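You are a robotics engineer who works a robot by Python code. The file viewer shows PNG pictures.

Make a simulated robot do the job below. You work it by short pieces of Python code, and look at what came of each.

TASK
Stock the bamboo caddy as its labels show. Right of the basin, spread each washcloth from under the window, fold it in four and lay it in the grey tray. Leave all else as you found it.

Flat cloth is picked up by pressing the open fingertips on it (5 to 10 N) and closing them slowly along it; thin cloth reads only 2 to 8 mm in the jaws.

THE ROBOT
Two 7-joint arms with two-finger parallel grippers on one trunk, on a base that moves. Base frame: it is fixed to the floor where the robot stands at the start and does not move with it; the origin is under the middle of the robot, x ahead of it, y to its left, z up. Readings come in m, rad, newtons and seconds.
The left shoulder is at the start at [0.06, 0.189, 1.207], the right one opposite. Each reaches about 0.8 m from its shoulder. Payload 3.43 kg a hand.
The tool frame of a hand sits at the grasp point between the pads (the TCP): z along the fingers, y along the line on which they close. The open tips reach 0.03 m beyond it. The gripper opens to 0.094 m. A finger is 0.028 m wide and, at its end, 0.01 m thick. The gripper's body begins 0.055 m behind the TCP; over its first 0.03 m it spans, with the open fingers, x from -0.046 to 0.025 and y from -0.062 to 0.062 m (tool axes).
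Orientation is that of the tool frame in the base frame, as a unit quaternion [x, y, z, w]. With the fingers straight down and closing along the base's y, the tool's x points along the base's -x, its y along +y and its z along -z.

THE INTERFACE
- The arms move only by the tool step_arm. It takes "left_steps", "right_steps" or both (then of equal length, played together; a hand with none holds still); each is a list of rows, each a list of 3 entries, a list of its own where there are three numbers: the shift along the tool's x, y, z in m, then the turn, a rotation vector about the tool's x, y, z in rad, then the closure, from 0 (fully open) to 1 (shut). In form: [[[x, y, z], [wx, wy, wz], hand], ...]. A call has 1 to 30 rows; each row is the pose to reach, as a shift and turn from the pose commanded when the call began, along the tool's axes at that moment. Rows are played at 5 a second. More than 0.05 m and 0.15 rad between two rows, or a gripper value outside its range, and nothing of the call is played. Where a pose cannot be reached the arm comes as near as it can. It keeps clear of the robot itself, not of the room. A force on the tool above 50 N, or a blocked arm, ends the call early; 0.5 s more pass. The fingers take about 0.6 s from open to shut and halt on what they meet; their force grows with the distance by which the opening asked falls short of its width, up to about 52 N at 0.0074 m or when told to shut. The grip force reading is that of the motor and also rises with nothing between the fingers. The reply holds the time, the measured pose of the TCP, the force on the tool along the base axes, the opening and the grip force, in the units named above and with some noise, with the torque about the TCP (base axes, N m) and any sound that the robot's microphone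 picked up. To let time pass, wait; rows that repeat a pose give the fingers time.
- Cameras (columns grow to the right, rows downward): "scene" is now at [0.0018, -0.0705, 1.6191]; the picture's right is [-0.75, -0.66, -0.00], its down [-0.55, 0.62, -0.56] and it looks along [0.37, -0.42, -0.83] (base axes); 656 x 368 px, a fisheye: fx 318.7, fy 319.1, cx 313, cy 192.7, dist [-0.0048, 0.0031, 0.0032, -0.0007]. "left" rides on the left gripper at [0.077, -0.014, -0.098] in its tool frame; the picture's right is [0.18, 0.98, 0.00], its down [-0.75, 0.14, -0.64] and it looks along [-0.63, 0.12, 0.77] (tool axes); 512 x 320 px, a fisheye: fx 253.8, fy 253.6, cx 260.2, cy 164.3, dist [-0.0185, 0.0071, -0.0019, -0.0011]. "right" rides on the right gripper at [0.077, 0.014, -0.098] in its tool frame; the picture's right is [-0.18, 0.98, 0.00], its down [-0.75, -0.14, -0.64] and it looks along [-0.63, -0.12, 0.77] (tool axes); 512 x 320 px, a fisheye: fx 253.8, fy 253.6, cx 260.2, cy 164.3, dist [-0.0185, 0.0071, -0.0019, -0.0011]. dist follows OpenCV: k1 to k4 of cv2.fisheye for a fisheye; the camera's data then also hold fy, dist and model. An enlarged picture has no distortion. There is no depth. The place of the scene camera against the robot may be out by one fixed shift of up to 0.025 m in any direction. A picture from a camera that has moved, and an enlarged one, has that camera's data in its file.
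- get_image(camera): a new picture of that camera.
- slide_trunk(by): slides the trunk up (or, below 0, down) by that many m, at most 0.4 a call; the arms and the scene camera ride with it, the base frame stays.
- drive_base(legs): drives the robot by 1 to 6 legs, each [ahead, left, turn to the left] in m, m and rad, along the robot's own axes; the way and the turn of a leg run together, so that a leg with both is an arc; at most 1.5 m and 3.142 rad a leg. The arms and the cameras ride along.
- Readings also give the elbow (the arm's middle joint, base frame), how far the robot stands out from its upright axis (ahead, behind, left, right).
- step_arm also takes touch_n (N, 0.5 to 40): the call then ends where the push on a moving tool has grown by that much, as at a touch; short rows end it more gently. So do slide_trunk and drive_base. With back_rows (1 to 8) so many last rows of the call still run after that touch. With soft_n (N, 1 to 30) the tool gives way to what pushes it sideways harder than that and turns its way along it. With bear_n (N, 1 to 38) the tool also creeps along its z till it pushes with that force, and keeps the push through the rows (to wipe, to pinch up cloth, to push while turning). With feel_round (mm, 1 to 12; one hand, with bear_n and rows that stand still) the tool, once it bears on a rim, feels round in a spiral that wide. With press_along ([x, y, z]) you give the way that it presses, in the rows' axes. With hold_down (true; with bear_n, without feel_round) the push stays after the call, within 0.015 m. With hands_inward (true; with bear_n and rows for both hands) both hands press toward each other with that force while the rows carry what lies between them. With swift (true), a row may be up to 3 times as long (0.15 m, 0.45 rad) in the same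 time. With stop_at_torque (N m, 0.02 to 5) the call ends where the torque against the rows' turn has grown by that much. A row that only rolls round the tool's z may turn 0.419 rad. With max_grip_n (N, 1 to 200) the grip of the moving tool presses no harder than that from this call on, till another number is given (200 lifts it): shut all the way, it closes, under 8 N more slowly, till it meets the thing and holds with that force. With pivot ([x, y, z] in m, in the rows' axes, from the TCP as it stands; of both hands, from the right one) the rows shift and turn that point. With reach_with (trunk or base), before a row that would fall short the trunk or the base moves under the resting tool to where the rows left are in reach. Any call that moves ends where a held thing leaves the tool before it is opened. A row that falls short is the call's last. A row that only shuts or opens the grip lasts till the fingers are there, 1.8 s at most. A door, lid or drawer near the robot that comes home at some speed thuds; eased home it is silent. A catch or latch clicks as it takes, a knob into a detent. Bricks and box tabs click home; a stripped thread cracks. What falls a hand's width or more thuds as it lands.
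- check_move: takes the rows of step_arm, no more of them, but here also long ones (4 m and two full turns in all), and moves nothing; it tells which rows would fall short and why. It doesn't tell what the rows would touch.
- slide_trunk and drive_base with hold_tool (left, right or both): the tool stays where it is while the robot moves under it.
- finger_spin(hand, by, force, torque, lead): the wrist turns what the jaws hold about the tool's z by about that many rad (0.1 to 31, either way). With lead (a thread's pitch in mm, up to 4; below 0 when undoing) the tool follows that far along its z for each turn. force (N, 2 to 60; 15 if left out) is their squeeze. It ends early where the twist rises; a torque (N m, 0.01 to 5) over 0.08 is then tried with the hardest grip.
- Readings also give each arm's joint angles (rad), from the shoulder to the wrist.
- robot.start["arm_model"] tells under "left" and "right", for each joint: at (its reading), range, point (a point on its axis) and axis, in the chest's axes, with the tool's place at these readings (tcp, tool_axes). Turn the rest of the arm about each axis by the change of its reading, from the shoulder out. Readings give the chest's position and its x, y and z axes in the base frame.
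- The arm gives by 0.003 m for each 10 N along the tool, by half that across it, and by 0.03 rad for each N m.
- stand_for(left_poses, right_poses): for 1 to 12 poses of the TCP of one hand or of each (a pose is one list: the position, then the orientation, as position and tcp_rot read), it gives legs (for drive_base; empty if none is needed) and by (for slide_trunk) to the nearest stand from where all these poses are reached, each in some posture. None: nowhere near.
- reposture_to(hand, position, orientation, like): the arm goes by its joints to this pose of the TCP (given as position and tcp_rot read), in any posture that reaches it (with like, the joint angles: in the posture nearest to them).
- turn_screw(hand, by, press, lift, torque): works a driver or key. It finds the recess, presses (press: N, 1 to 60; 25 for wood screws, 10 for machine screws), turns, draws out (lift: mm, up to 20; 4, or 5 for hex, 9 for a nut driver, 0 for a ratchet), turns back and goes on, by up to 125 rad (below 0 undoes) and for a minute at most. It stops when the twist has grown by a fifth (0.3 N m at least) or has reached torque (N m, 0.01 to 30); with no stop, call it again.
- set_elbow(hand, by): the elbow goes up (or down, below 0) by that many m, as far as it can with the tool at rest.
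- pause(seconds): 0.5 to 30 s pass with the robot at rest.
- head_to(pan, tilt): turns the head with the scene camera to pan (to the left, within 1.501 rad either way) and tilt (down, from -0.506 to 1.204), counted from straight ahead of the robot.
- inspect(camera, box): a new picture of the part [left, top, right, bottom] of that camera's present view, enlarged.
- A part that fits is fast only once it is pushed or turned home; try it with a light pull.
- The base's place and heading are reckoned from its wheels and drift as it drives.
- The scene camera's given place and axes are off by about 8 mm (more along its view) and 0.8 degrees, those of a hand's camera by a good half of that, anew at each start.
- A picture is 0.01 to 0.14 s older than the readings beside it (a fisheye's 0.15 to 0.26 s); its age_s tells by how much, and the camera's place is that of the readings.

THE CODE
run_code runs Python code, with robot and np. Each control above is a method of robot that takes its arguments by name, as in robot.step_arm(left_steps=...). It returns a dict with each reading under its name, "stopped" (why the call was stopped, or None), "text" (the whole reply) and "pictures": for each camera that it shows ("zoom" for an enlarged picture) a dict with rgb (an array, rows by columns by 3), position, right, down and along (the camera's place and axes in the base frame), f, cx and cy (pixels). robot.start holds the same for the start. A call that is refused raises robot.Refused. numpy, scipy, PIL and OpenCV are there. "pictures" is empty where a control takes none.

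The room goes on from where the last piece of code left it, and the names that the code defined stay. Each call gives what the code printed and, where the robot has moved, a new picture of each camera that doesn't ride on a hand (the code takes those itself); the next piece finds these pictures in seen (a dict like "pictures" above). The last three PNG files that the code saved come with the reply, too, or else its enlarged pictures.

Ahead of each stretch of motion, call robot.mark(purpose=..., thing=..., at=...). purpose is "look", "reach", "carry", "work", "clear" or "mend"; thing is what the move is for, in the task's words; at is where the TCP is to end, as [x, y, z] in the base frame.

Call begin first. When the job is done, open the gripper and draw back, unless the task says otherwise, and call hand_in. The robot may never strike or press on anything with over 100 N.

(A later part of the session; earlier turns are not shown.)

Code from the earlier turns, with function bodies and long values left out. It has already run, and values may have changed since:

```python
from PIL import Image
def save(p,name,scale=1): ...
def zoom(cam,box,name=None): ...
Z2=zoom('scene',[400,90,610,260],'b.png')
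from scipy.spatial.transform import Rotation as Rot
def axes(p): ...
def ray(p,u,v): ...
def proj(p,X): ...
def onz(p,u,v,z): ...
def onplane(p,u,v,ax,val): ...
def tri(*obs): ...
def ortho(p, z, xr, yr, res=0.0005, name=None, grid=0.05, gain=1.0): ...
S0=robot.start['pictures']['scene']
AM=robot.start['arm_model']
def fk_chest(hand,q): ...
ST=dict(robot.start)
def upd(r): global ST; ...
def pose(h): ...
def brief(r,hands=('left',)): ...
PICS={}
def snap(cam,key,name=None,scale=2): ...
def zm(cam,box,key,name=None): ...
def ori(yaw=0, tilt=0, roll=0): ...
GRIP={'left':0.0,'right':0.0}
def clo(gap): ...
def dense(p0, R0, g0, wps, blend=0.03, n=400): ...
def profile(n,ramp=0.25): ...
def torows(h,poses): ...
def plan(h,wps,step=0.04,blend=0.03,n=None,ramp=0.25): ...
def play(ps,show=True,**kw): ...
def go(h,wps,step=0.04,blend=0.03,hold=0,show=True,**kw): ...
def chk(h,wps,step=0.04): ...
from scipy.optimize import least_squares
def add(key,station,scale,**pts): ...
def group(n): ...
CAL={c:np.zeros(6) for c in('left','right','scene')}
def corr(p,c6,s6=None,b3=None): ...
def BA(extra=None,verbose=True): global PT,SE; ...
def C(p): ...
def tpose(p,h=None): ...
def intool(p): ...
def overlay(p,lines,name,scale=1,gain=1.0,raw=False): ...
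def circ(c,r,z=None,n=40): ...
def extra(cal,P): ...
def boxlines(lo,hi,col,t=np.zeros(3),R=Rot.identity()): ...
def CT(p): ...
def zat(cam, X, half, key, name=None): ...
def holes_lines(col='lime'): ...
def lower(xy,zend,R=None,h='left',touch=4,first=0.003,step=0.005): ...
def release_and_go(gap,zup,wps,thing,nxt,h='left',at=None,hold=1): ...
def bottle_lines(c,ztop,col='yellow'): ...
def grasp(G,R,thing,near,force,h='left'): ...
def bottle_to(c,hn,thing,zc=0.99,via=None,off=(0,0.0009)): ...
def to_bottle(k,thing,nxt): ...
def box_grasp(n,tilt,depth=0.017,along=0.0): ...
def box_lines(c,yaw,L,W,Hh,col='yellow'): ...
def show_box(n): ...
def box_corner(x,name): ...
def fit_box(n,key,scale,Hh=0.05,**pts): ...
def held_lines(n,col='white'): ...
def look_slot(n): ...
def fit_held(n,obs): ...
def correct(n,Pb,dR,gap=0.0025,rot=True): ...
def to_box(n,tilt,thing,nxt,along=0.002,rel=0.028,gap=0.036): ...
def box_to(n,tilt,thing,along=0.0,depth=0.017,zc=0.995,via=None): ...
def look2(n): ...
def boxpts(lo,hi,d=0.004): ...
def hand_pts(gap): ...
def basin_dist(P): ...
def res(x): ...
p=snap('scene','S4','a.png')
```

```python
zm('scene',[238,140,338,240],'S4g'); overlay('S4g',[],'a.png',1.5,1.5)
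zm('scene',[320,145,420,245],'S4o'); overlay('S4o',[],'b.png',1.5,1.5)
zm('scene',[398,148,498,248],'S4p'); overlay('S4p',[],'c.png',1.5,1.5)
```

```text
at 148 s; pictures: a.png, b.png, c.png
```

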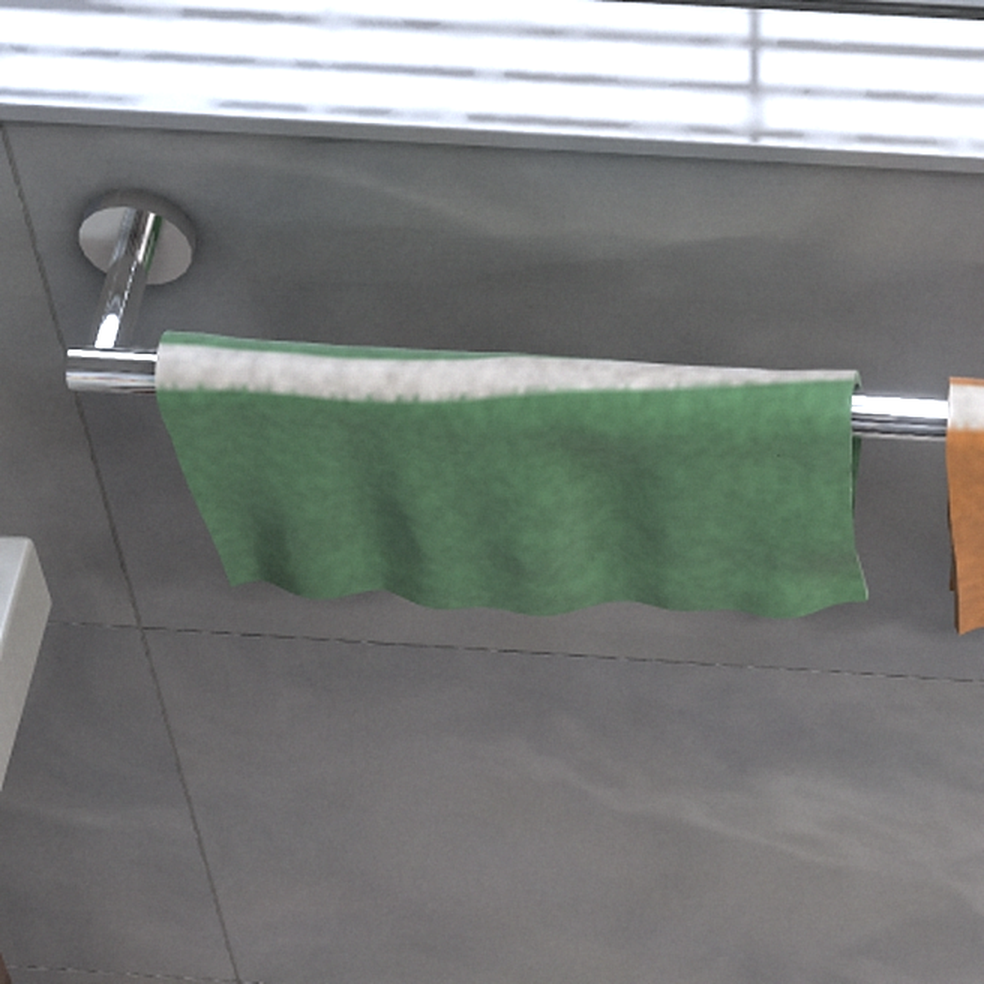

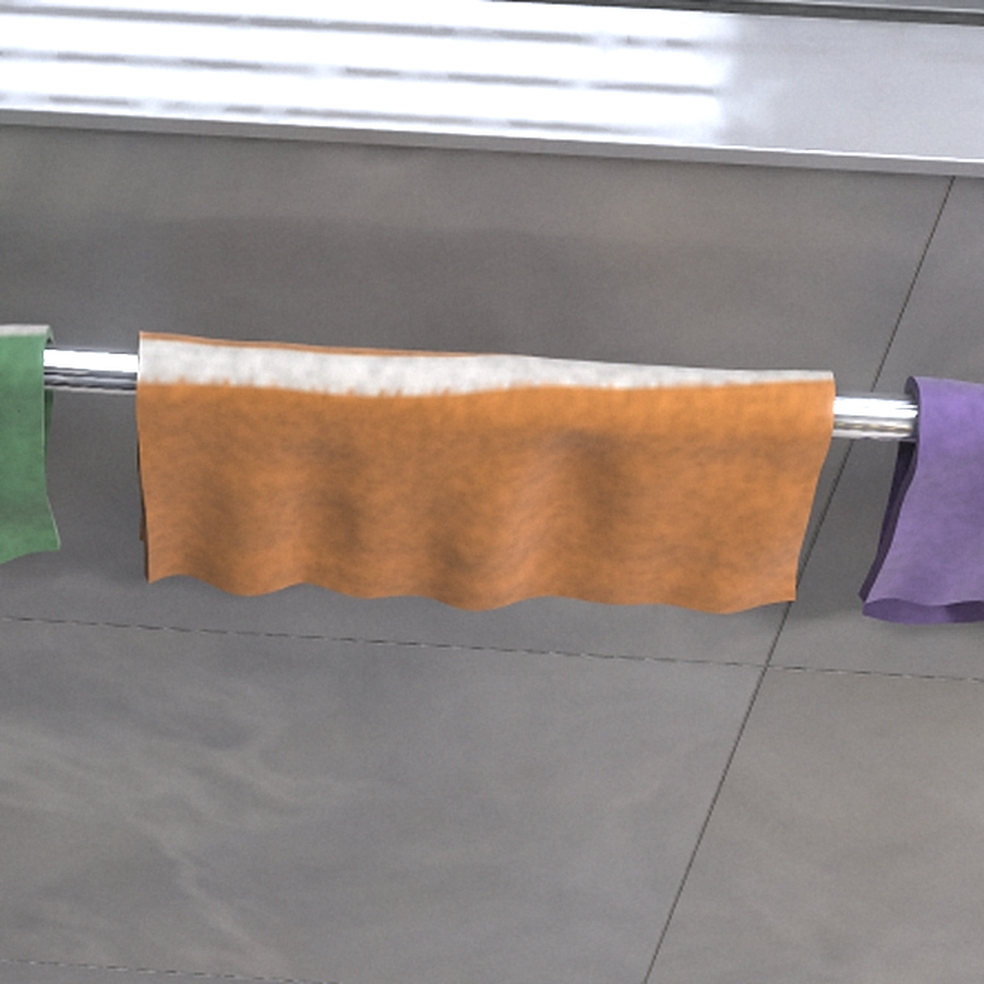

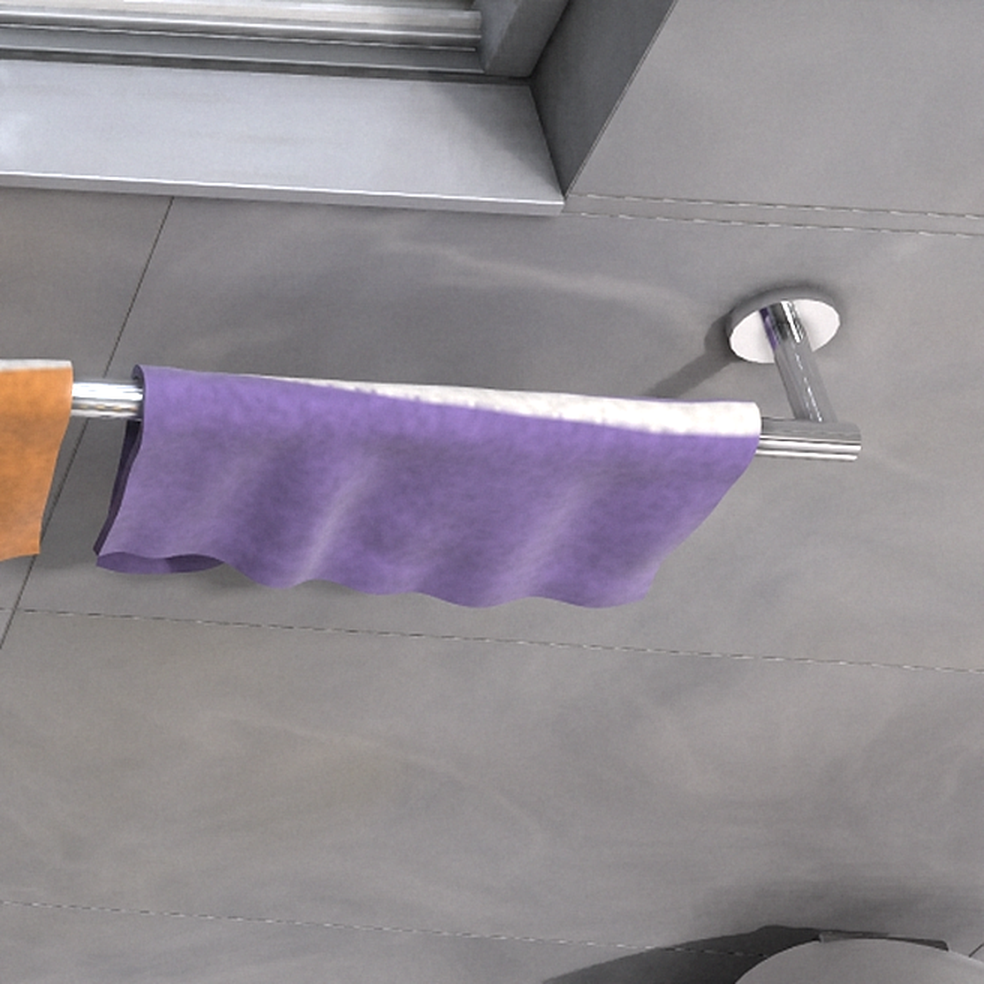

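```python
def T2(k,uv,k2,uv2,s1=1.5,s2=1): return tri((C(k),uv[0]/s1,uv[1]/s1),(C(k2),uv2[0]/s2,uv2[1]/s2))
print('rail end +x',T2('S4g',(68,369),'Z2',(33,227)),T2('S4g',(68,369),'R1g',(106,465)))
print('rose +x',T2('S4g',(135,243),'Z2',(52,215)),T2('S4g',(135,243),'R1g',(48,467)),onplane(C('S4g'),135/1.5,243/1.5,1,-1.035))
print('rail end -x',T2('S4p',(860,442),'Z2',(557,497)))
print('rose -x',T2('S4p',(783,331),'Z2',(553,464)),onplane(C('S4p'),783/1.5,331/1.5,1,-1.035))
print('sill end',T2('S4p',(563,203),'Z2',(504,394)))
print('g0',T2('S4g',(233,585),'Z2',(37,278)),T2('S4g',(233,585),'R1g',(175,395)))
print('g1',T2('S4g',(868,599),'Z2',(142,332)),T2('S4g',(868,599),'S3g',(250,428)))
print('o0',T2('S4o',(148,581),'Z2',(158,346)),T2('S4o',(148,581),'S3g',(257,472)))
print('o1',T2('S4o',(796,599),'Z2',(290,413)))
print('p0',T2('S4p',(100,556),'Z2',(306,421)),'p0 back',T2('S4p',(96,566),'Z2',(301.5,427)))
print('p1',T2('S4p',(645,598),'Z2',(457,508)))
print('floor',[onz(C('S4'),u/2,v/2,0) for u,v in((560,535),(750,543),(1100,543))],'counter corner',onz(C('S4'),481/2,388/2,0.777))
```

```text
rail end +x (array([ 0.2959, -0.9969,  0.8218]), [0.0026, 0.0026]) (array([ 0.3023, -1.0062,  0.8125]), [0.0055, 0.0055])
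rose +x (array([ 0.2896, -1.0705,  0.8076]), [0.0031, 0.0031]) (array([ 0.2892, -1.0619,  0.8192]), [0.0065, 0.0065]) [ 0.2731 -1.035   0.8458]
rail end -x (array([-0.5609, -0.9843,  0.8248]), [0.0033, 0.0033])
rose -x (array([-0.5496, -1.0442,  0.8229]), [0.0022, 0.0022]) [-0.5444 -1.035   0.8343]
sill end (array([-0.4276, -1.0349,  0.9013]), [0.003, 0.003])
g0 (array([ 0.2458, -0.9744,  0.7302]), [0.0016, 0.0016]) (array([ 0.2595, -1.0065,  0.6894]), [0.0045, 0.0045])
g1 (array([ 0.0166, -0.9883,  0.7231]), [0.0045, 0.0045]) (array([ 0.0119, -1.085 ,  0.5897]), [0.002, 0.002])
o0 (array([-0.0192, -0.9738,  0.725 ]), [0.0024, 0.0024]) (array([-0.0265, -1.0713,  0.5885]), [0.0014, 0.0014])
o1 (array([-0.2554, -0.9747,  0.7336]), [0.0028, 0.0028])
p0 (array([-0.2803, -0.9726,  0.7369]), [0.0027, 0.0027]) p0 back (array([-0.2916, -0.9979,  0.6946]), [0.0025, 0.0025])
p1 (array([-0.5152, -0.9745,  0.7247]), [0.0027, 0.0027])
floor [array([ 0.2533, -1.0449,  0.    ]), array([-0.277 , -1.0523,  0.    ]), array([-1.4925, -1.0334,  0.    ])] counter corner [ 0.3061 -0.9589  0.777 ]
at 148 s; pictures: none, as the robot has not moved
```

```python
def chest(): return np.array(ST['chest position']),np.array(ST['chest axes']).T
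def ik(h,p,R,q0,cpos=None,cR=None,w=0.02):
    if cpos is None: cpos,cR=chest()
    rg=np.array(AM[h]['range']); pt=cR.T@(np.array(p)-cpos); Rt=cR.T@R.as_matrix(); q0=np.clip(q0,rg[:,0]+0.03,rg[:,1]-0.03)
    def res(q):
        t,Rm,_=fk_chest(h,q); return np.r_[(t-pt)*10,Rot.from_matrix(Rt.T@Rm).as_rotvec(),w*(q-q0)]
    s=least_squares(res,q0,bounds=(rg[:,0]+0.02,rg[:,1]-0.02)); return s.x,float(np.linalg.norm(s.fun[:3])/10),float(np.linalg.norm(s.fun[3:6]))
def stand(x,y,hd,z=1.22): return np.array([x,y,z]),Rot.from_euler('z',hd,degrees=True).as_matrix()
def leg_to(x,y,hd):
    x0,y0,h0=ST['robot x, y, heading']; th=(np.radians(hd)-h0+np.pi)%(2*np.pi)-np.pi
    D=Rot.from_euler('z',-h0).apply([x-x0,y-y0,0])[:2]
    A=np.eye(2) if abs(th)<1e-4 else np.array([[np.sin(th),-(1-np.cos(th))],[1-np.cos(th),np.sin(th)]])/th
    v=np.linalg.solve(A,D); return [float(v[0]),float(v[1]),float(th)]
def sim_legs(legs,start=None,n=10):
    x,y,h=start or ST['robot x, y, heading']; out=[(x,y,h)]
    for a,l,t in legs:
        for i in range(n*10):
            hm=h+t/(20*n); x+=(a*np.cos(hm)-l*np.sin(hm))/(10*n); y+=(a*np.sin(hm)+l*np.cos(hm))/(10*n); h+=t/(10*n)
            if i%10==9: out.append((x,y,h))
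    return np.array(out)
def sweep(legs,pts,start=None):
    tr=sim_legs(legs,start)
    for x,y,h in tr:
        M=np.array([[np.cos(h),-np.sin(h)],[np.sin(h),np.cos(h)]]); c=np.array([[.23,.25],[.23,-.25],[-.25,.25],[-.25,-.25]])@M.T+[x,y]
        print(np.round([x,y,np.degrees(h)],2),'base maxx %.2f miny %.2f'%(c[:,0].max(),c[:,1].min()),[np.round(M@np.array(p)+[x,y],2) for p in pts])
def local(h):
    x,y,hd=ST['robot x, y, heading']; return Rot.from_euler('z',-hd).apply(pose(h)[0]-[x,y,0])[:2]
leg=leg_to(-0.40,-0.50,-90); print(leg); sweep([leg],[local('left'),local('right')])
cp,cR=stand(-0.40,-0.50,-90)
for h,s in(('left',1),('right',-1)):
    q=np.array(ST[h+'_joint angles'])
    for nm,p,R in (('pre',[-0.40+s*0.17,-0.90,0.83],ori(-90-s*50,80)),('in',[-0.40+s*0.13,-0.96,0.80],ori(-90-s*50,85)),('low',[-0.40+s*0.12,-0.96,0.735],ori(-90-s*50,85)),('up',[-0.40+s*0.12,-0.90,0.95],ori(-90-s*50,65)),('carry',[-0.40+s*0.12,-0.93,1.07],ori(-90-s*45,45))):
        for z in (1.22,):
            cp[2]=z; q,e,er=ik(h,p,R,q,cp,cR); print(h,nm,z,q.round(2),round(e,4),round(er,3))
```

```text
[-0.13302982857477985, -0.5855057874100836, -1.5757963267948965]
[ 0.06 -0.21  0.29] base maxx 0.29 miny -0.46 [array([ 0.36, -0.07]), array([ 0.32, -0.54])]
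[ 0.04 -0.27 -8.74] base maxx 0.30 miny -0.55 [array([ 0.36, -0.18]), array([ 0.25, -0.63])]
[  0.01  -0.32 -17.77] base maxx 0.31 miny -0.63 [array([ 0.35, -0.28]), array([ 0.16, -0.72])]
[ -0.02  -0.37 -26.8 ] base maxx 0.30 miny -0.70 [array([ 0.31, -0.38]), array([ 0.06, -0.78])]
[ -0.06  -0.41 -35.83] base maxx 0.27 miny -0.75 [array([ 0.27, -0.48]), array([-0.04, -0.84])]
[ -0.11  -0.45 -44.86] base maxx 0.23 miny -0.79 [array([ 0.2 , -0.57]), array([-0.16, -0.87])]
[ -0.16  -0.48 -53.89] base maxx 0.17 miny -0.81 [array([ 0.13, -0.64]), array([-0.28, -0.88])]
[ -0.22  -0.5  -62.91] base maxx 0.11 miny -0.82 [array([ 0.04, -0.71]), array([-0.39, -0.88])]
[ -0.28  -0.51 -71.94] base maxx 0.03 miny -0.80 [array([-0.05, -0.76]), array([-0.51, -0.86])]
[ -0.34  -0.51 -80.97] base maxx -0.06 miny -0.78 [array([-0.15, -0.79]), array([-0.62, -0.82])]
[ -0.4  -0.5 -90. ] base maxx -0.15 miny -0.73 [array([-0.26, -0.81]), array([-0.73, -0.76])]
left pre 1.22 [ 0.57  1.64  0.2   1.62 -1.39 -1.44 -0.32] 0.0 0.001
left in 1.22 [ 0.34  1.83  0.1   1.35 -1.21 -1.53 -0.13] 0.0 0.0
left low 1.22 [ 0.31  2.12  0.01  1.02 -1.18 -1.49 -0.01] 0.0 0.0
left up 1.22 [ 0.32  1.12  0.18  2.24 -1.06 -1.31 -0.38] 0.0 0.001
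left carry 1.22 [ 0.12  0.57 -0.06  2.47 -1.05 -0.69  0.2 ] 0.0 0.001
right pre 1.22 [ 0.57  1.41  0.68  1.28 -1.41 -1.43 -0.22] 0.0 0.002
right in 1.22 [ 0.35  1.65  0.53  1.03 -1.22 -1.5  -0.06] 0.0 0.0
right low 1.22 [ 0.32  1.99  0.35  0.75 -1.19 -1.46  0.05] 0.0 0.0
right up 1.22 [ 0.33  0.9   0.56  2.01 -1.09 -1.27 -0.31] 0.0 0.001
right carry 1.22 [ 0.13  0.4   0.25  2.3  -1.1  -0.68  0.25] 0.0 0.001
at 148 s; pictures: none, as the robot has not moved
```

```python
robot.mark(purpose='reach',thing='purple washcloth',at=[-0.51,-0.96,0.74])
r=upd(robot.drive_base(legs=[leg_to(-0.40,-0.49,-90)])); print(r['stopped'],r['robot x, y, heading'],r['chest position'])
r=upd(robot.head_to(pan=0.0,tilt=1.0)); brief(r,('left','right'))
snap('scene','S5'); snap('left','L5','a.png'); snap('right','R5','b.png')
zat('scene',[-0.40,-0.975,0.78],65,'S5p'); overlay('S5p',[],'c.png',1.5,1.4)
```

```text
None [-0.3971, -0.4939, -1.556] [-0.3956, -0.4933, 1.2221]
t=154.1 stopped=None
 left: p=[-0.2464 -0.794   0.9966] q=[ 0.733  0.681 -0.015  0.   ] F=[-0.3, -0.3, -0.5] M=[0.03, -0.04, 0.0] gap=0.0503 gf=0.1
 right: p=[-0.7173 -0.7567  0.9459] q=[ 0.7    0.714 -0.001  0.001] F=[0.4, 0.3, -0.1] M=[-0.04, 0.05, -0.01] gap=0.094 gf=0.0
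at 154 s; pictures: scene, a.png, b.png, c.png
```

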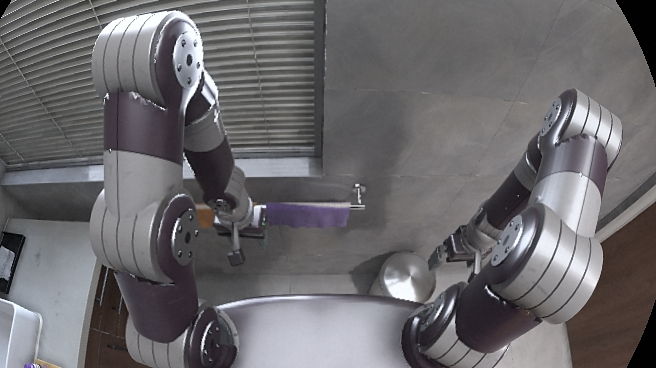

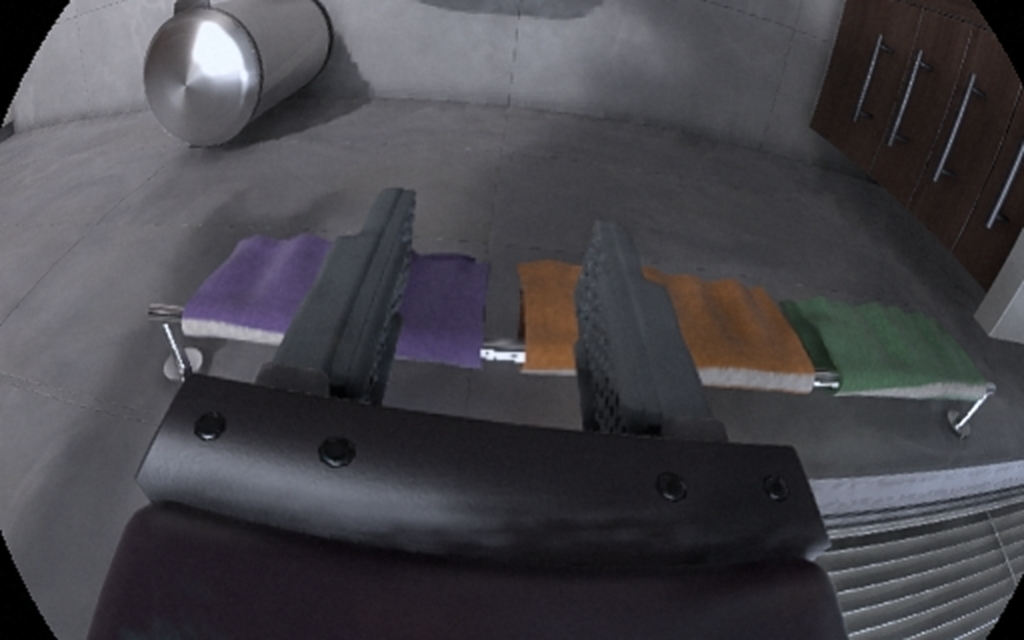

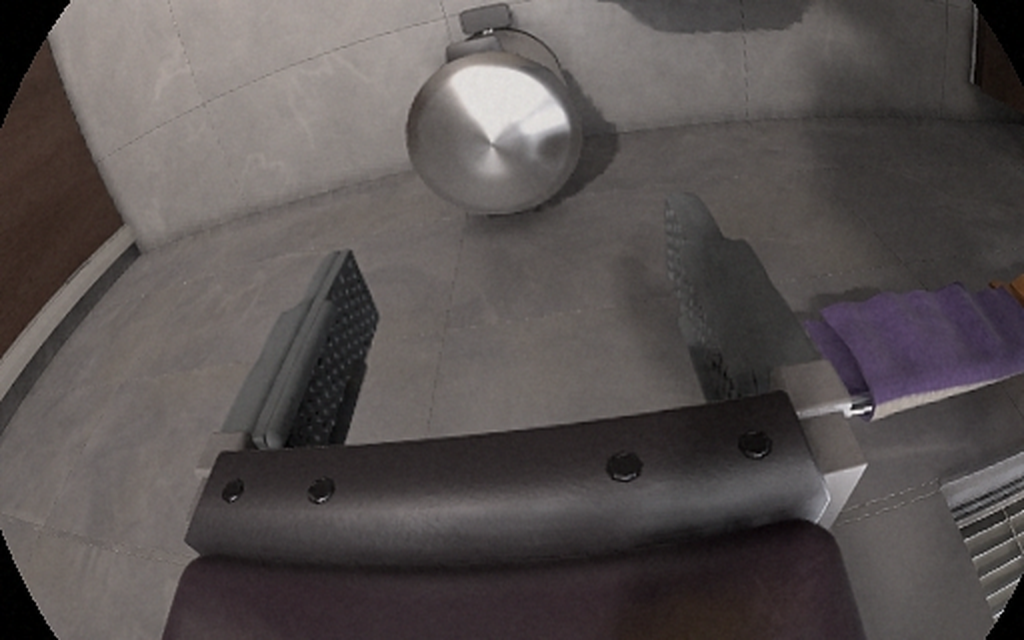

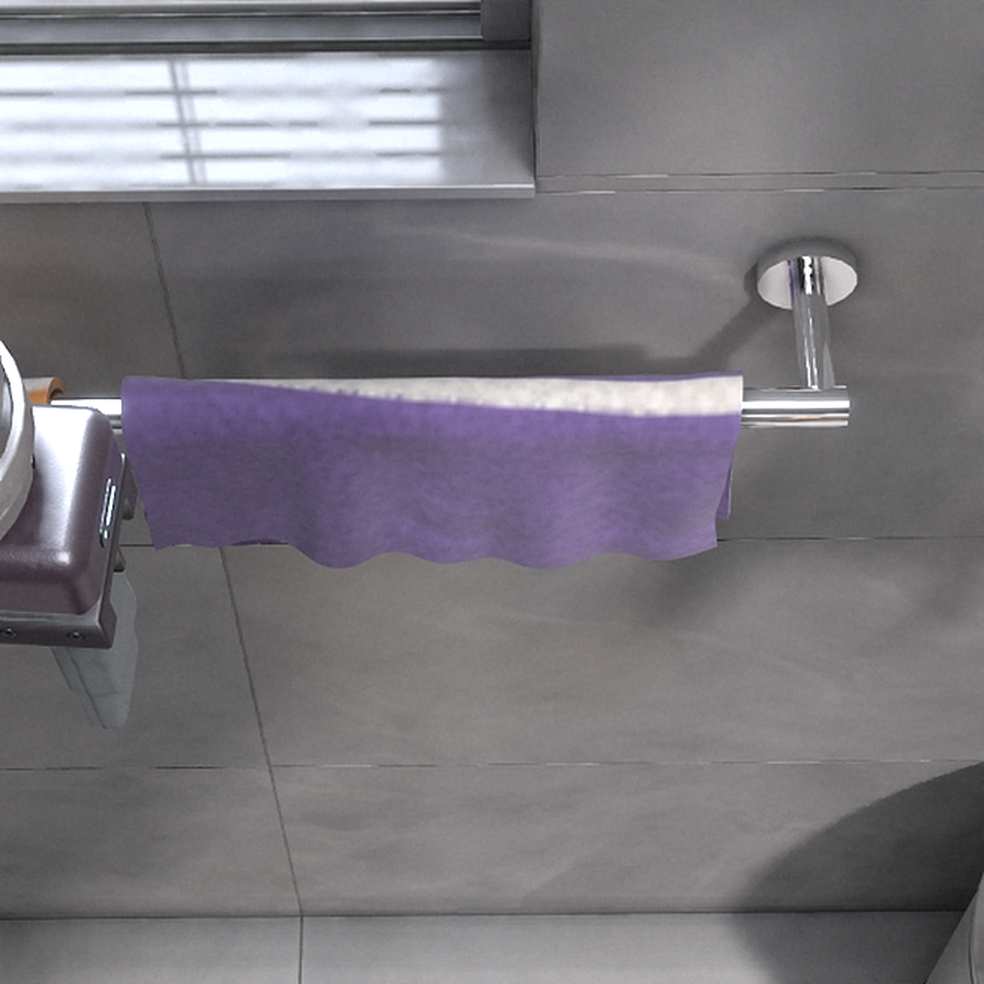

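```python
zm('left',[65,95,175,205],'L5a'); overlay('L5a',[],'a.png',1.5,1.6)
zm('left',[195,105,295,205],'L5b'); overlay('L5b',[],'b.png',1.5,1.6)
zm('right',[390,120,512,230],'R5a'); overlay('R5a',[],'c.png',1.5,1.6)
```

```text
at 154 s; pictures: a.png, b.png, c.png
```

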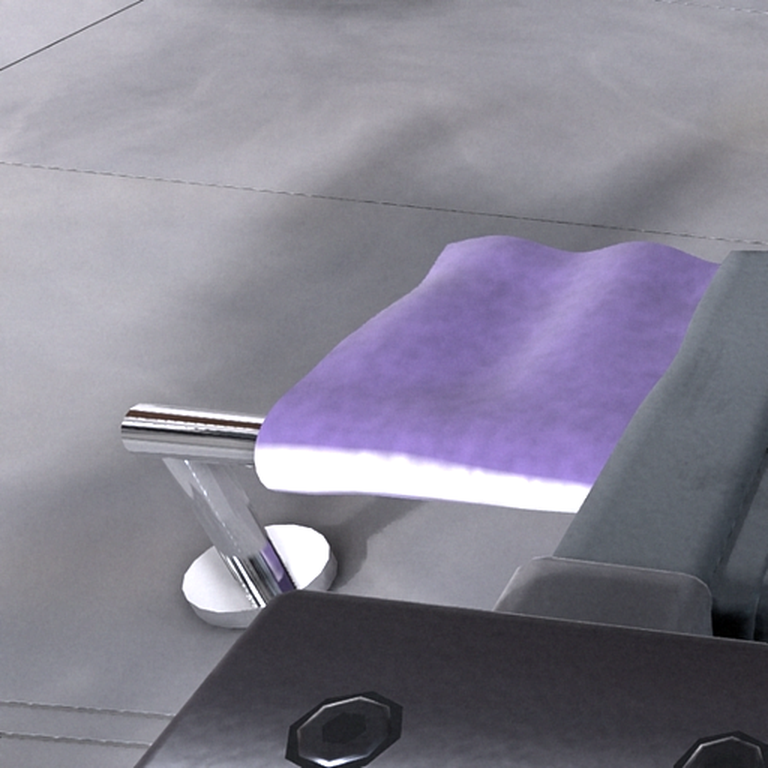

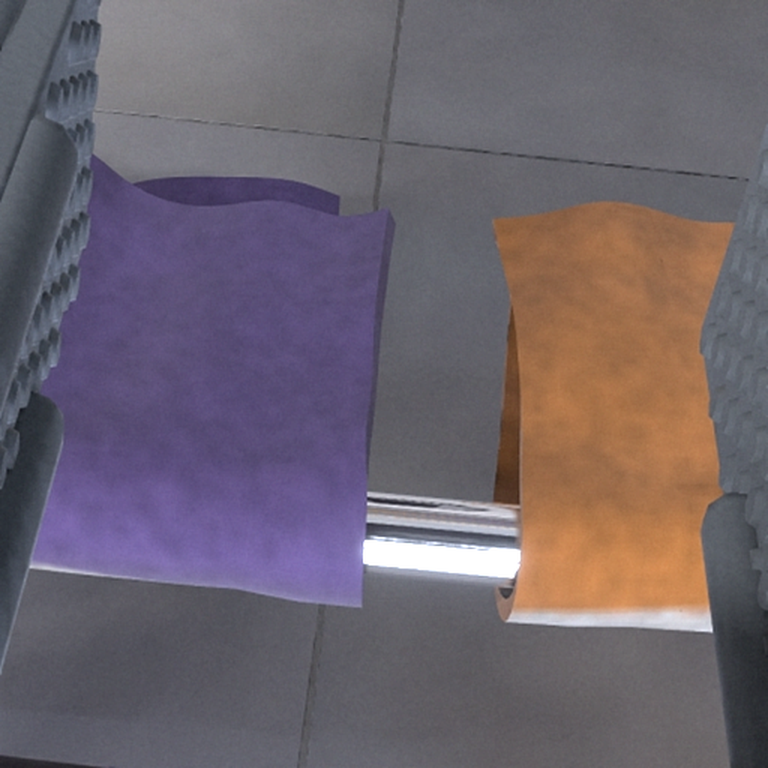

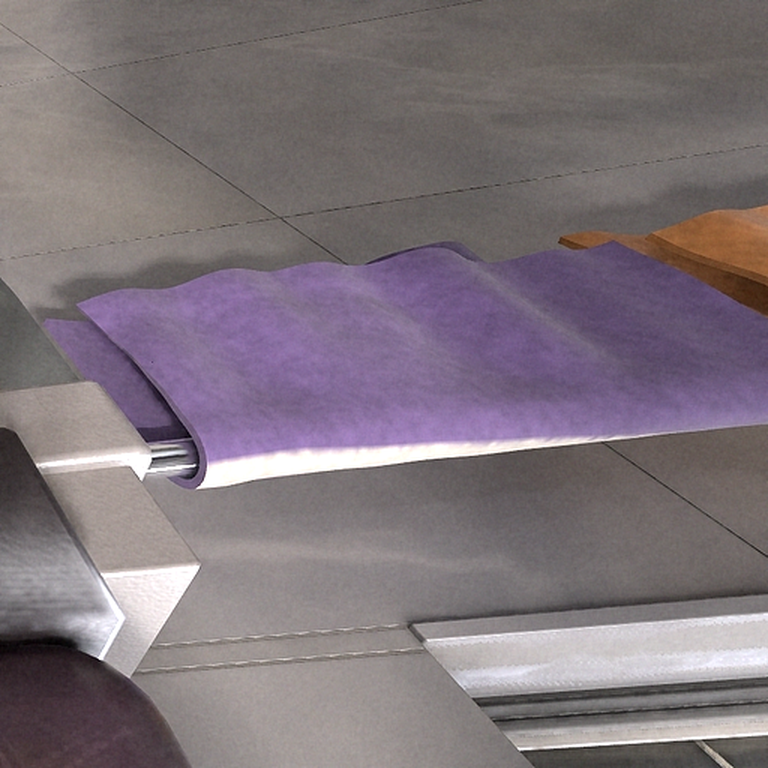

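```python
def T(*obs,s=1.5):
    X,e=tri(*[(C(k),(u+0.5)/s-0.5,(v+0.5)/s-0.5) for k,u,v in obs]); return X,e
print('front -x',T(('S5p',717,547),('L5a',446,244),('R5a',77,304)),T(('L5a',446,244),('R5a',77,304)))
print('back -x',T(('S5p',730,516),('R5a',44,320)))
print('front +x',T(('S5p',156,549),('L5b',388,208),('R5a',613,240)),T(('L5b',388,208),('R5a',613,240)))
print('rail end',T(('S5p',849,406),('L5a',128,427)))
print('rose',T(('S5p',807,282),('L5a',260,570)))
print('sill end',T(('S5p',534,185),('R5a',424,641)))
print('top -x',T(('S5p',742,376),('L5a',262,485),('R5a',193,489)))
print('tile',T(('L5b',384,141),('R5a',281,218),('S5p',218,544)))
print('orange front -x',T(('L5b',493,219),('R5a',648,235)))
for y in (-0.96,-0.97,-0.98,-0.99): print(y,'back +x',onplane(C('L5b'),339/1.5,195/1.5,1,y),'rail',onplane(C('L5b'),440/1.5,536/1.5,1,y),onplane(C('S5p'),90/1.5,414/1.5,1,y),'top +x',onplane(C('L5b'),363/1.5,560/1.5,1,y),'orange',onplane(C('L5b'),519/1.5,560/1.5,1,y))
```

```text
front -x (array([-0.4895, -0.9588,  0.7327]), [0.0105, 0.005, 0.0061]) (array([-0.4853, -0.9544,  0.732 ]), [0.0001, 0.0001])
back -x (array([-0.4997, -0.9764,  0.7285]), [0.0082, 0.0082])
front +x (array([-0.2554, -0.9468,  0.7526]), [0.0117, 0.0057, 0.0065]) (array([-0.2507, -0.943 ,  0.7505]), [0.0009, 0.0009])
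rail end (array([-0.5439, -0.9808,  0.8208]), [0.0048, 0.0048])
rose (array([-0.5321, -1.0444,  0.8166]), [0.0026, 0.0026])
sill end (array([-0.4132, -1.0299,  0.8993]), [0.0075, 0.0075])
top -x (array([-0.492 , -0.9759,  0.8457]), [0.0097, 0.0049, 0.0058])
tile (array([-0.2598, -1.0301,  0.5905]), [0.0055, 0.0062, 0.0114])
orange front -x (array([-0.2276, -0.9471,  0.745 ]), [0.0004, 0.0004])
-0.96 back +x [-0.2626 -0.96    0.7235] rail [-0.2345 -0.96    0.835 ] [-0.2504 -0.96    0.8603] top +x [-0.2484 -0.96    0.8434] orange [-0.2194 -0.96    0.8394]
-0.97 back +x [-0.2633 -0.97    0.7083] rail [-0.2339 -0.97    0.8244] [-0.2469 -0.97    0.8428] top +x [-0.2484 -0.97    0.8332] orange [-0.2183 -0.97    0.829 ]
-0.98 back +x [-0.2639 -0.98    0.6931] rail [-0.2334 -0.98    0.8138] [-0.2434 -0.98    0.8252] top +x [-0.2485 -0.98    0.8229] orange [-0.2171 -0.98    0.8186]
-0.99 back +x [-0.2645 -0.99    0.6779] rail [-0.2328 -0.99    0.8032] [-0.2399 -0.99    0.8076] top +x [-0.2485 -0.99    0.8127] orange [-0.2159 -0.99    0.8082]
at 154 s; pictures: none, as the robot has not moved
```

```python
SW=np.zeros(3)
def C(p):
    if isinstance(p,str): p=PICS[p]
    q=corr(p,CAL[p['cam']])
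    if p['cam']=='scene':
        hd=p['st']['robot x, y, heading'][2]; q['position']=q['position']+SW-Rot.from_euler('z',hd).apply(SW)
    return q
sets=[(('S5p',717,547),('L5a',446,244),('R5a',77,304)),(('S5p',156,549),('L5b',388,208),('R5a',613,240)),(('S5p',849,406),('L5a',128,427)),(('S5p',807,282),('L5a',260,570)),(('S5p',534,185),('R5a',424,641)),(('L5b',384,141),('R5a',281,218),('S5p',224,545))]
def res(x):
    SW[:2]=x; out=[]
    for ob in sets:
        X,_=T(*ob)
        for k,u,v in ob:
            o,d=ray(C(k),(u+.5)/1.5-.5,(v+.5)/1.5-.5); out.append(np.cross(d,X-o))
    return np.concatenate(out)
s=least_squares(res,np.zeros(2),x_scale=0.01); SW[:2]=s.x; print(SW)
for ob in sets: print(T(*ob))
print('back -x',T(('S5p',730,516),('R5a',44,320)),'top -x',T(('S5p',742,376),('L5a',262,485),('R5a',193,489)))
for y in (-0.96,-0.965,-0.97,-0.975): print(y,'rail',onplane(C('L5b'),440/1.5,536/1.5,1,y),onplane(C('S5p'),90/1.5,414/1.5,1,y))
```

```text
[0.0132 0.0012 0.    ]
(array([-0.4852, -0.9542,  0.732 ]), [0.0004, 0.0001, 0.0003])
(array([-0.2504, -0.9433,  0.7504]), [0.0005, 0.0009, 0.0011])
(array([-0.5286, -0.9629,  0.8344]), [0.0008, 0.0008])
(array([-0.5167, -1.0233,  0.8315]), [0.0002, 0.0002])
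(array([-0.4062, -1.0275,  0.894 ]), [0.0006, 0.0006])
(array([-0.2564, -1.0261,  0.5886]), [0.0012, 0.0008, 0.0011])
back -x (array([-0.4928, -0.9748,  0.7196]), [0.0, 0.0]) top -x (array([-0.4874, -0.9708,  0.8452]), [0.0011, 0.001, 0.0009])
-0.96 rail [-0.2345 -0.96    0.835 ] [-0.2335 -0.96    0.835 ]
-0.965 rail [-0.2342 -0.965   0.8297] [-0.2318 -0.965   0.8262]
-0.97 rail [-0.2339 -0.97    0.8244] [-0.23   -0.97    0.8174]
-0.975 rail [-0.2337 -0.975   0.8191] [-0.2283 -0.975   0.8086]
at 154 s; pictures: none, as the robot has not moved
```

```python
def plan2(W,step=0.04,blend=0.03,ramp=0.25):
    n=max(len(plan(h,w,step,blend,ramp=ramp)) for h,w in W.items())
    return {h:plan(h,w,step,blend,n=n,ramp=ramp) for h,w in W.items()}
def chk2(ps):
    r=robot.check_move(**{h+'_steps':torows(h,v) for h,v in ps.items()}); print(len(list(ps.values())[0]),'rows:',r['text']); return r
def joints(): print('qL',ST['left_joint angles'],'qR',ST['right_joint angles'],'chest',ST['chest position'])
SG={'left':1,'right':-1}
def side_R(h,psi=45,tilt=80,hd=-90): return ori(hd-SG[h]*(90-psi),tilt)
def tcp_from_tip(h,tip,R,gap):
    # tip: the inner edge of the wall-side finger's end
    return np.array(tip)-R.apply([0,SG[h]*gap/2,0.03])
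GAP=0.03
E={'left':np.array([-0.250,-0.948,0.7615]),'right':np.array([-0.485,-0.957,0.743])}
W={}
for h in SG:
    R=side_R(h); tip=E[h]+[SG[h]*0.010,0.022,0]; Tp=tcp_from_tip(h,tip,R,GAP); print(h,Tp,R.apply([0,SG[h],0]))
    W[h]=[(Tp+[SG[h]*0.03,0.05,0.07],side_R(h,45,60),clo(GAP)),(Tp,R)]
ps=plan2(W); chk2(ps)
for h in SG: print(h,[np.round(p+R.apply([0,0,0.03]),2).tolist() for p,R,g in ps[h]][::2])
```

```text
left [-0.2297 -0.8945  0.7667] [ 0.7071 -0.7071 -0.    ]
right [-0.5053 -0.9035  0.7482] [-0.7071 -0.7071  0.    ]
14 rows: right hand would fall short: row 7, 8, 9, 10, 11, 12, 13, 14 (row 7: joint 3, 7 at its end (1 is at the shoulder); short by 0.018 m and 0.087 rad; another posture of the arm reaches the last pose; with reach_with the robot looks for a place from which the rows are in reach)
left [[-0.25, -0.8, 0.96], [-0.24, -0.81, 0.93], [-0.23, -0.83, 0.9], [-0.23, -0.84, 0.87], [-0.22, -0.86, 0.84], [-0.23, -0.88, 0.81], [-0.25, -0.91, 0.77]]
right [[-0.71, -0.76, 0.91], [-0.68, -0.78, 0.89], [-0.63, -0.81, 0.87], [-0.59, -0.83, 0.84], [-0.55, -0.86, 0.82], [-0.51, -0.88, 0.79], [-0.49, -0.92, 0.75]]
at 154 s; pictures: scene
```

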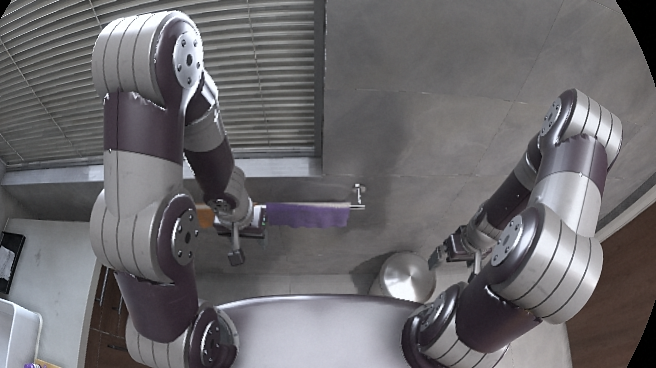

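```python
def fk(h,q):
    cp,cR=chest(); t,Rm,pts=fk_chest(h,q); return cp+cR@t,Rot.from_matrix(cR@Rm),cp+pts@cR.T
def jpath(h,qs,Tp,R,g1,n,ramp=0.25):
    # Cartesian rows along a joint-space path through qs; the model's error is faded between the two ends
    q0=np.array(ST[h+'_joint angles']); Q=np.array([q0]+list(qs)); p0,R0=pose(h)
    a,Ra,_=fk(h,Q[0]); b,Rb,_=fk(h,Q[-1]); e0,e1=p0-a,np.array(Tp)-b; r0,r1=(R0*Ra.inv()).as_rotvec(),(R*Rb.inv()).as_rotvec()
    from scipy.interpolate import CubicSpline
    s=np.r_[0,np.cumsum(np.linalg.norm(np.diff(Q,axis=0),axis=1))]; s/=s[-1]; cs=CubicSpline(s,Q,bc_type='natural')
    U=np.linspace(0,1,200); F=[fk(h,cs(u))[:2] for u in U]
    d=np.r_[0,np.cumsum([max(np.linalg.norm(F[i+1][0]-F[i][0]),(F[i][1].inv()*F[i+1][1]).magnitude()/3) for i in range(199)])]
    out=[]
    for v in profile(n,ramp):
        u=np.interp(v*d[-1],d,U); p,Rr,_=fk(h,cs(u))
        out.append((p+e0*(1-v)+e1*v,Rot.from_rotvec(r0*(1-v)+r1*v)*Rr,GRIP[h]+(g1-GRIP[h])*min(1,v*1.3)))
    return out,d[-1]
def jplan(G,step=0.04):
    # G: hand -> (list of joint vectors, TCP, R, closure)
    L=max(jpath(h,*g,5)[1] for h,g in G.items()); n=int(np.ceil(L/step))
    while np.max(np.diff(np.r_[0,profile(n)]))*L>min(step*1.15,0.046): n+=1
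    return {h:jpath(h,*g,n)[0] for h,g in G.items()}
G={}
for h in SG:
    Tp,R=W[h][-1]; q,e,er=ik(h,Tp,R,np.array([0.4,1.7,0.3,1.3,-1.2,-1.45,-0.1])); print(h,q.round(2),e,er)
    G[h]=([q],Tp,R,clo(GAP))
ps=jplan(G); chk2(ps)
for h in SG: print(h,[np.round(p+R.apply([0,0,0.03]),2).tolist() for p,R,g in ps[h]][::2])
```

```text
left [ 0.52  1.79  0.34  1.27 -1.28 -1.47 -0.25] 4.089602970502358e-06 7.700980246255054e-05
right [ 0.31  1.87  0.34  1.21 -1.06 -1.53 -0.25] 5.207900083645582e-06 0.00016016417004437384
16 rows: every row is in reach
left [[-0.25, -0.8, 0.96], [-0.27, -0.83, 0.93], [-0.29, -0.86, 0.88], [-0.3, -0.89, 0.84], [-0.29, -0.91, 0.81], [-0.28, -0.92, 0.79], [-0.27, -0.92, 0.77], [-0.25, -0.92, 0.76]]
right [[-0.72, -0.77, 0.91], [-0.74, -0.82, 0.88], [-0.73, -0.89, 0.84], [-0.7, -0.95, 0.8], [-0.65, -0.98, 0.77], [-0.59, -0.98, 0.75], [-0.53, -0.96, 0.74], [-0.49, -0.93, 0.74]]
at 154 s; pictures: scene
```

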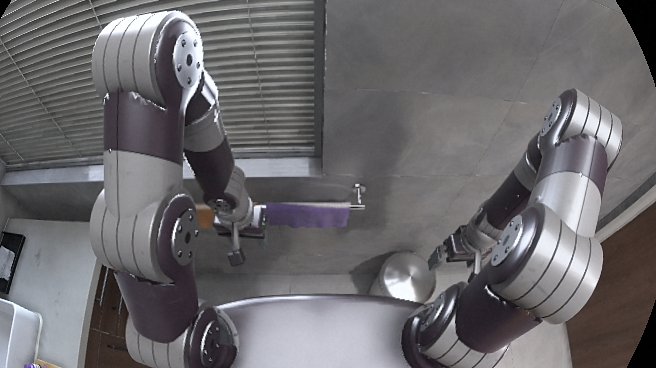

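```python
def straighten(h,ps,k=0.75,ramp=0.25):
    p0,_=pose(h); p1=ps[-1][0]; n=len(ps)
    return [(p*(1-k)+k*(p0+(p1-p0)*v),R,g) for (p,R,g),v in zip(ps,profile(n,ramp))]
ps2={h:straighten(h,v,0.75) for h,v in ps.items()}
r=chk2(ps2)
for h in SG: print(h,[np.round(p+R.apply([0,0,0.03]),2).tolist() for p,R,g in ps2[h]][::2])
if 'every row' in r['text']:
    robot.mark(purpose='reach',thing='purple washcloth',at=[float(v) for v in E['left']])
    play({h:v+[v[-1]] for h,v in ps2.items()}); joints()
    zat('left',E['left'],60,'cl'); zat('right',E['right'],60,'cr'); zat('scene',[-0.37,-0.95,0.76],65,'cs')
    for k,n in(('cl','a.png'),('cr','b.png'),('cs','c.png')): overlay(k,[([E['left']],'yellow'),([E['right']],'yellow')],n,1.5,1.5)
```

```text
16 rows: every row is in reach
left [[-0.25, -0.8, 0.96], [-0.26, -0.81, 0.93], [-0.26, -0.83, 0.9], [-0.27, -0.85, 0.87], [-0.27, -0.87, 0.84], [-0.26, -0.89, 0.81], [-0.26, -0.9, 0.78], [-0.25, -0.91, 0.77]]
right [[-0.72, -0.76, 0.91], [-0.7, -0.79, 0.89], [-0.68, -0.83, 0.86], [-0.64, -0.86, 0.83], [-0.6, -0.89, 0.8], [-0.56, -0.91, 0.78], [-0.52, -0.92, 0.76], [-0.49, -0.92, 0.75]]
t=158.3 stopped=None
 left: p=[-0.2293 -0.8941  0.7674] q=[ 0.707  0.294 -0.595  0.246] F=[-0.4, -0.1, 0.2] M=[0.02, -0.01, 0.04] gap=0.0304 gf=0.0
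 right: p=[-0.5049 -0.9022  0.7484] q=[ 0.293  0.709 -0.246  0.592] F=[0.4, 0.9, -0.3] M=[-0.08, -0.03, -0.12] gap=0.0296 gf=0.0
  | left joints allow a turn about the tool's z of: [3.142, -3.142] | right joints allow a turn about the tool's z of: [3.142, -2.967]
qL [0.529, 1.609, 0.757, 0.946, -1.299, -1.443, -0.166] qR [0.314, 1.632, 0.927, 0.721, -1.07, -1.459, -0.127] chest [-0.3956, -0.494, 1.2192]
at 158 s; pictures: scene, a.png, b.png, c.png
```

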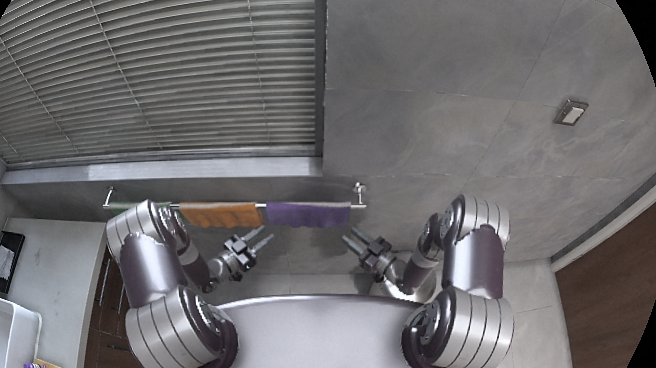

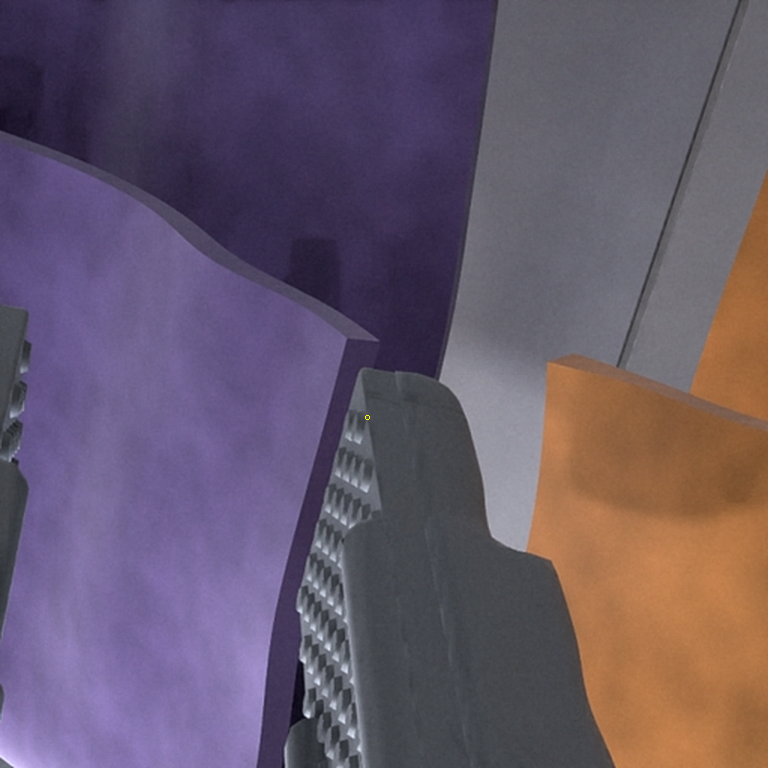

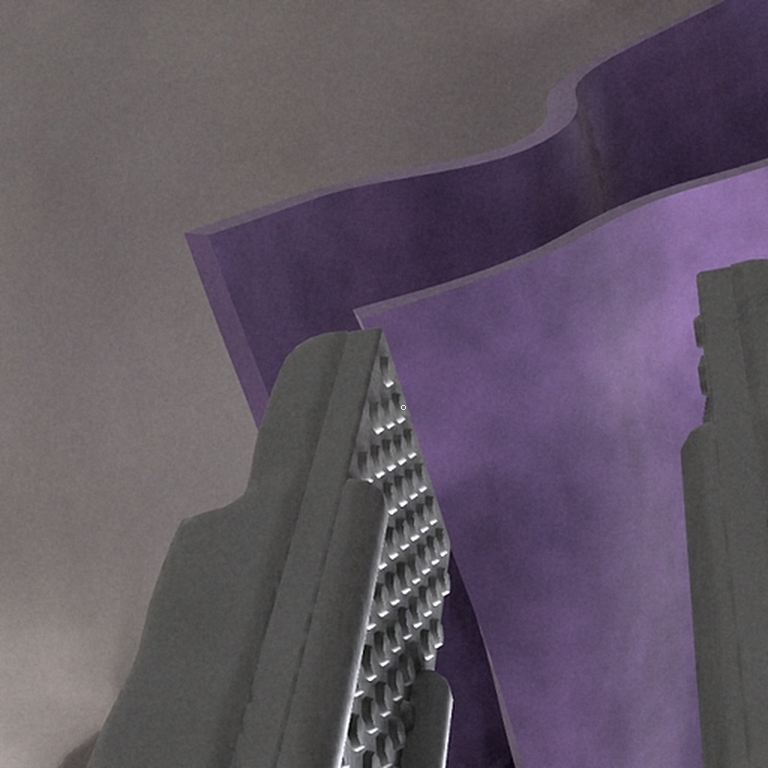

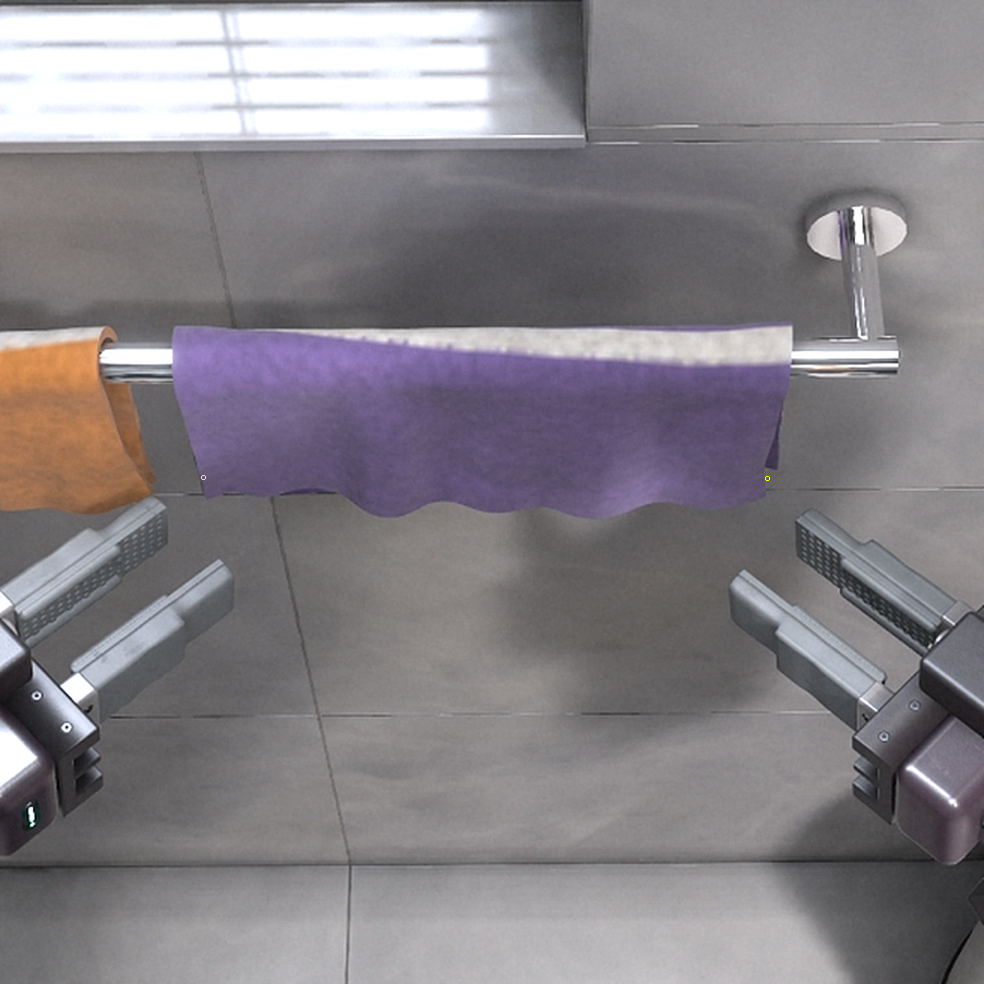

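```python
print('L corner',T(('cl',346,338),('cs',207,499)),T(('cl',346,338),('cs',207,499),('L5b',388,208),('R5a',613,240)))
print('R corner',T(('cr',362,318),('cs',765,496)),T(('cr',362,318),('cs',765,496),('L5a',446,244),('R5a',77,304)))
print('R back corner',T(('cr',212,235),('cs',778,468)))
def finger_lines(h,gap=None,col='cyan',st=None):
    st=st or ST; t=np.array(st[h+'_position']); R=Rot.from_quat(st[h+'_tcp_rot']); g=(gap if gap is not None else st[h+'_finger_gap'])/2
    return boxlines([-0.0135,g,0.004],[0.0135,g+0.009,0.031],col,t,R)+boxlines([-0.0135,-g-0.009,0.004],[0.0135,-g,0.031],col,t,R)
overlay('cs',finger_lines('left')+finger_lines('right'),'c.png',1.5,1.5)
overlay('cl',finger_lines('left'),'a.png',1.5,1.5); overlay('cr',finger_lines('right'),'b.png',1.5,1.5)
```

```text
L corner (array([-0.2513, -0.9426,  0.7524]), [0.0004, 0.0004]) (array([-0.2511, -0.9425,  0.7517]), [0.0006, 0.0007, 0.0007, 0.0014])
R corner (array([-0.4862, -0.956 ,  0.7307]), [0.0014, 0.0014]) (array([-0.4859, -0.9554,  0.731 ]), [0.002, 0.001, 0.0004, 0.0011])
R back corner (array([-0.4929, -0.9739,  0.7207]), [0.0006, 0.0006])
at 158 s; pictures: c.png, a.png, b.png
```

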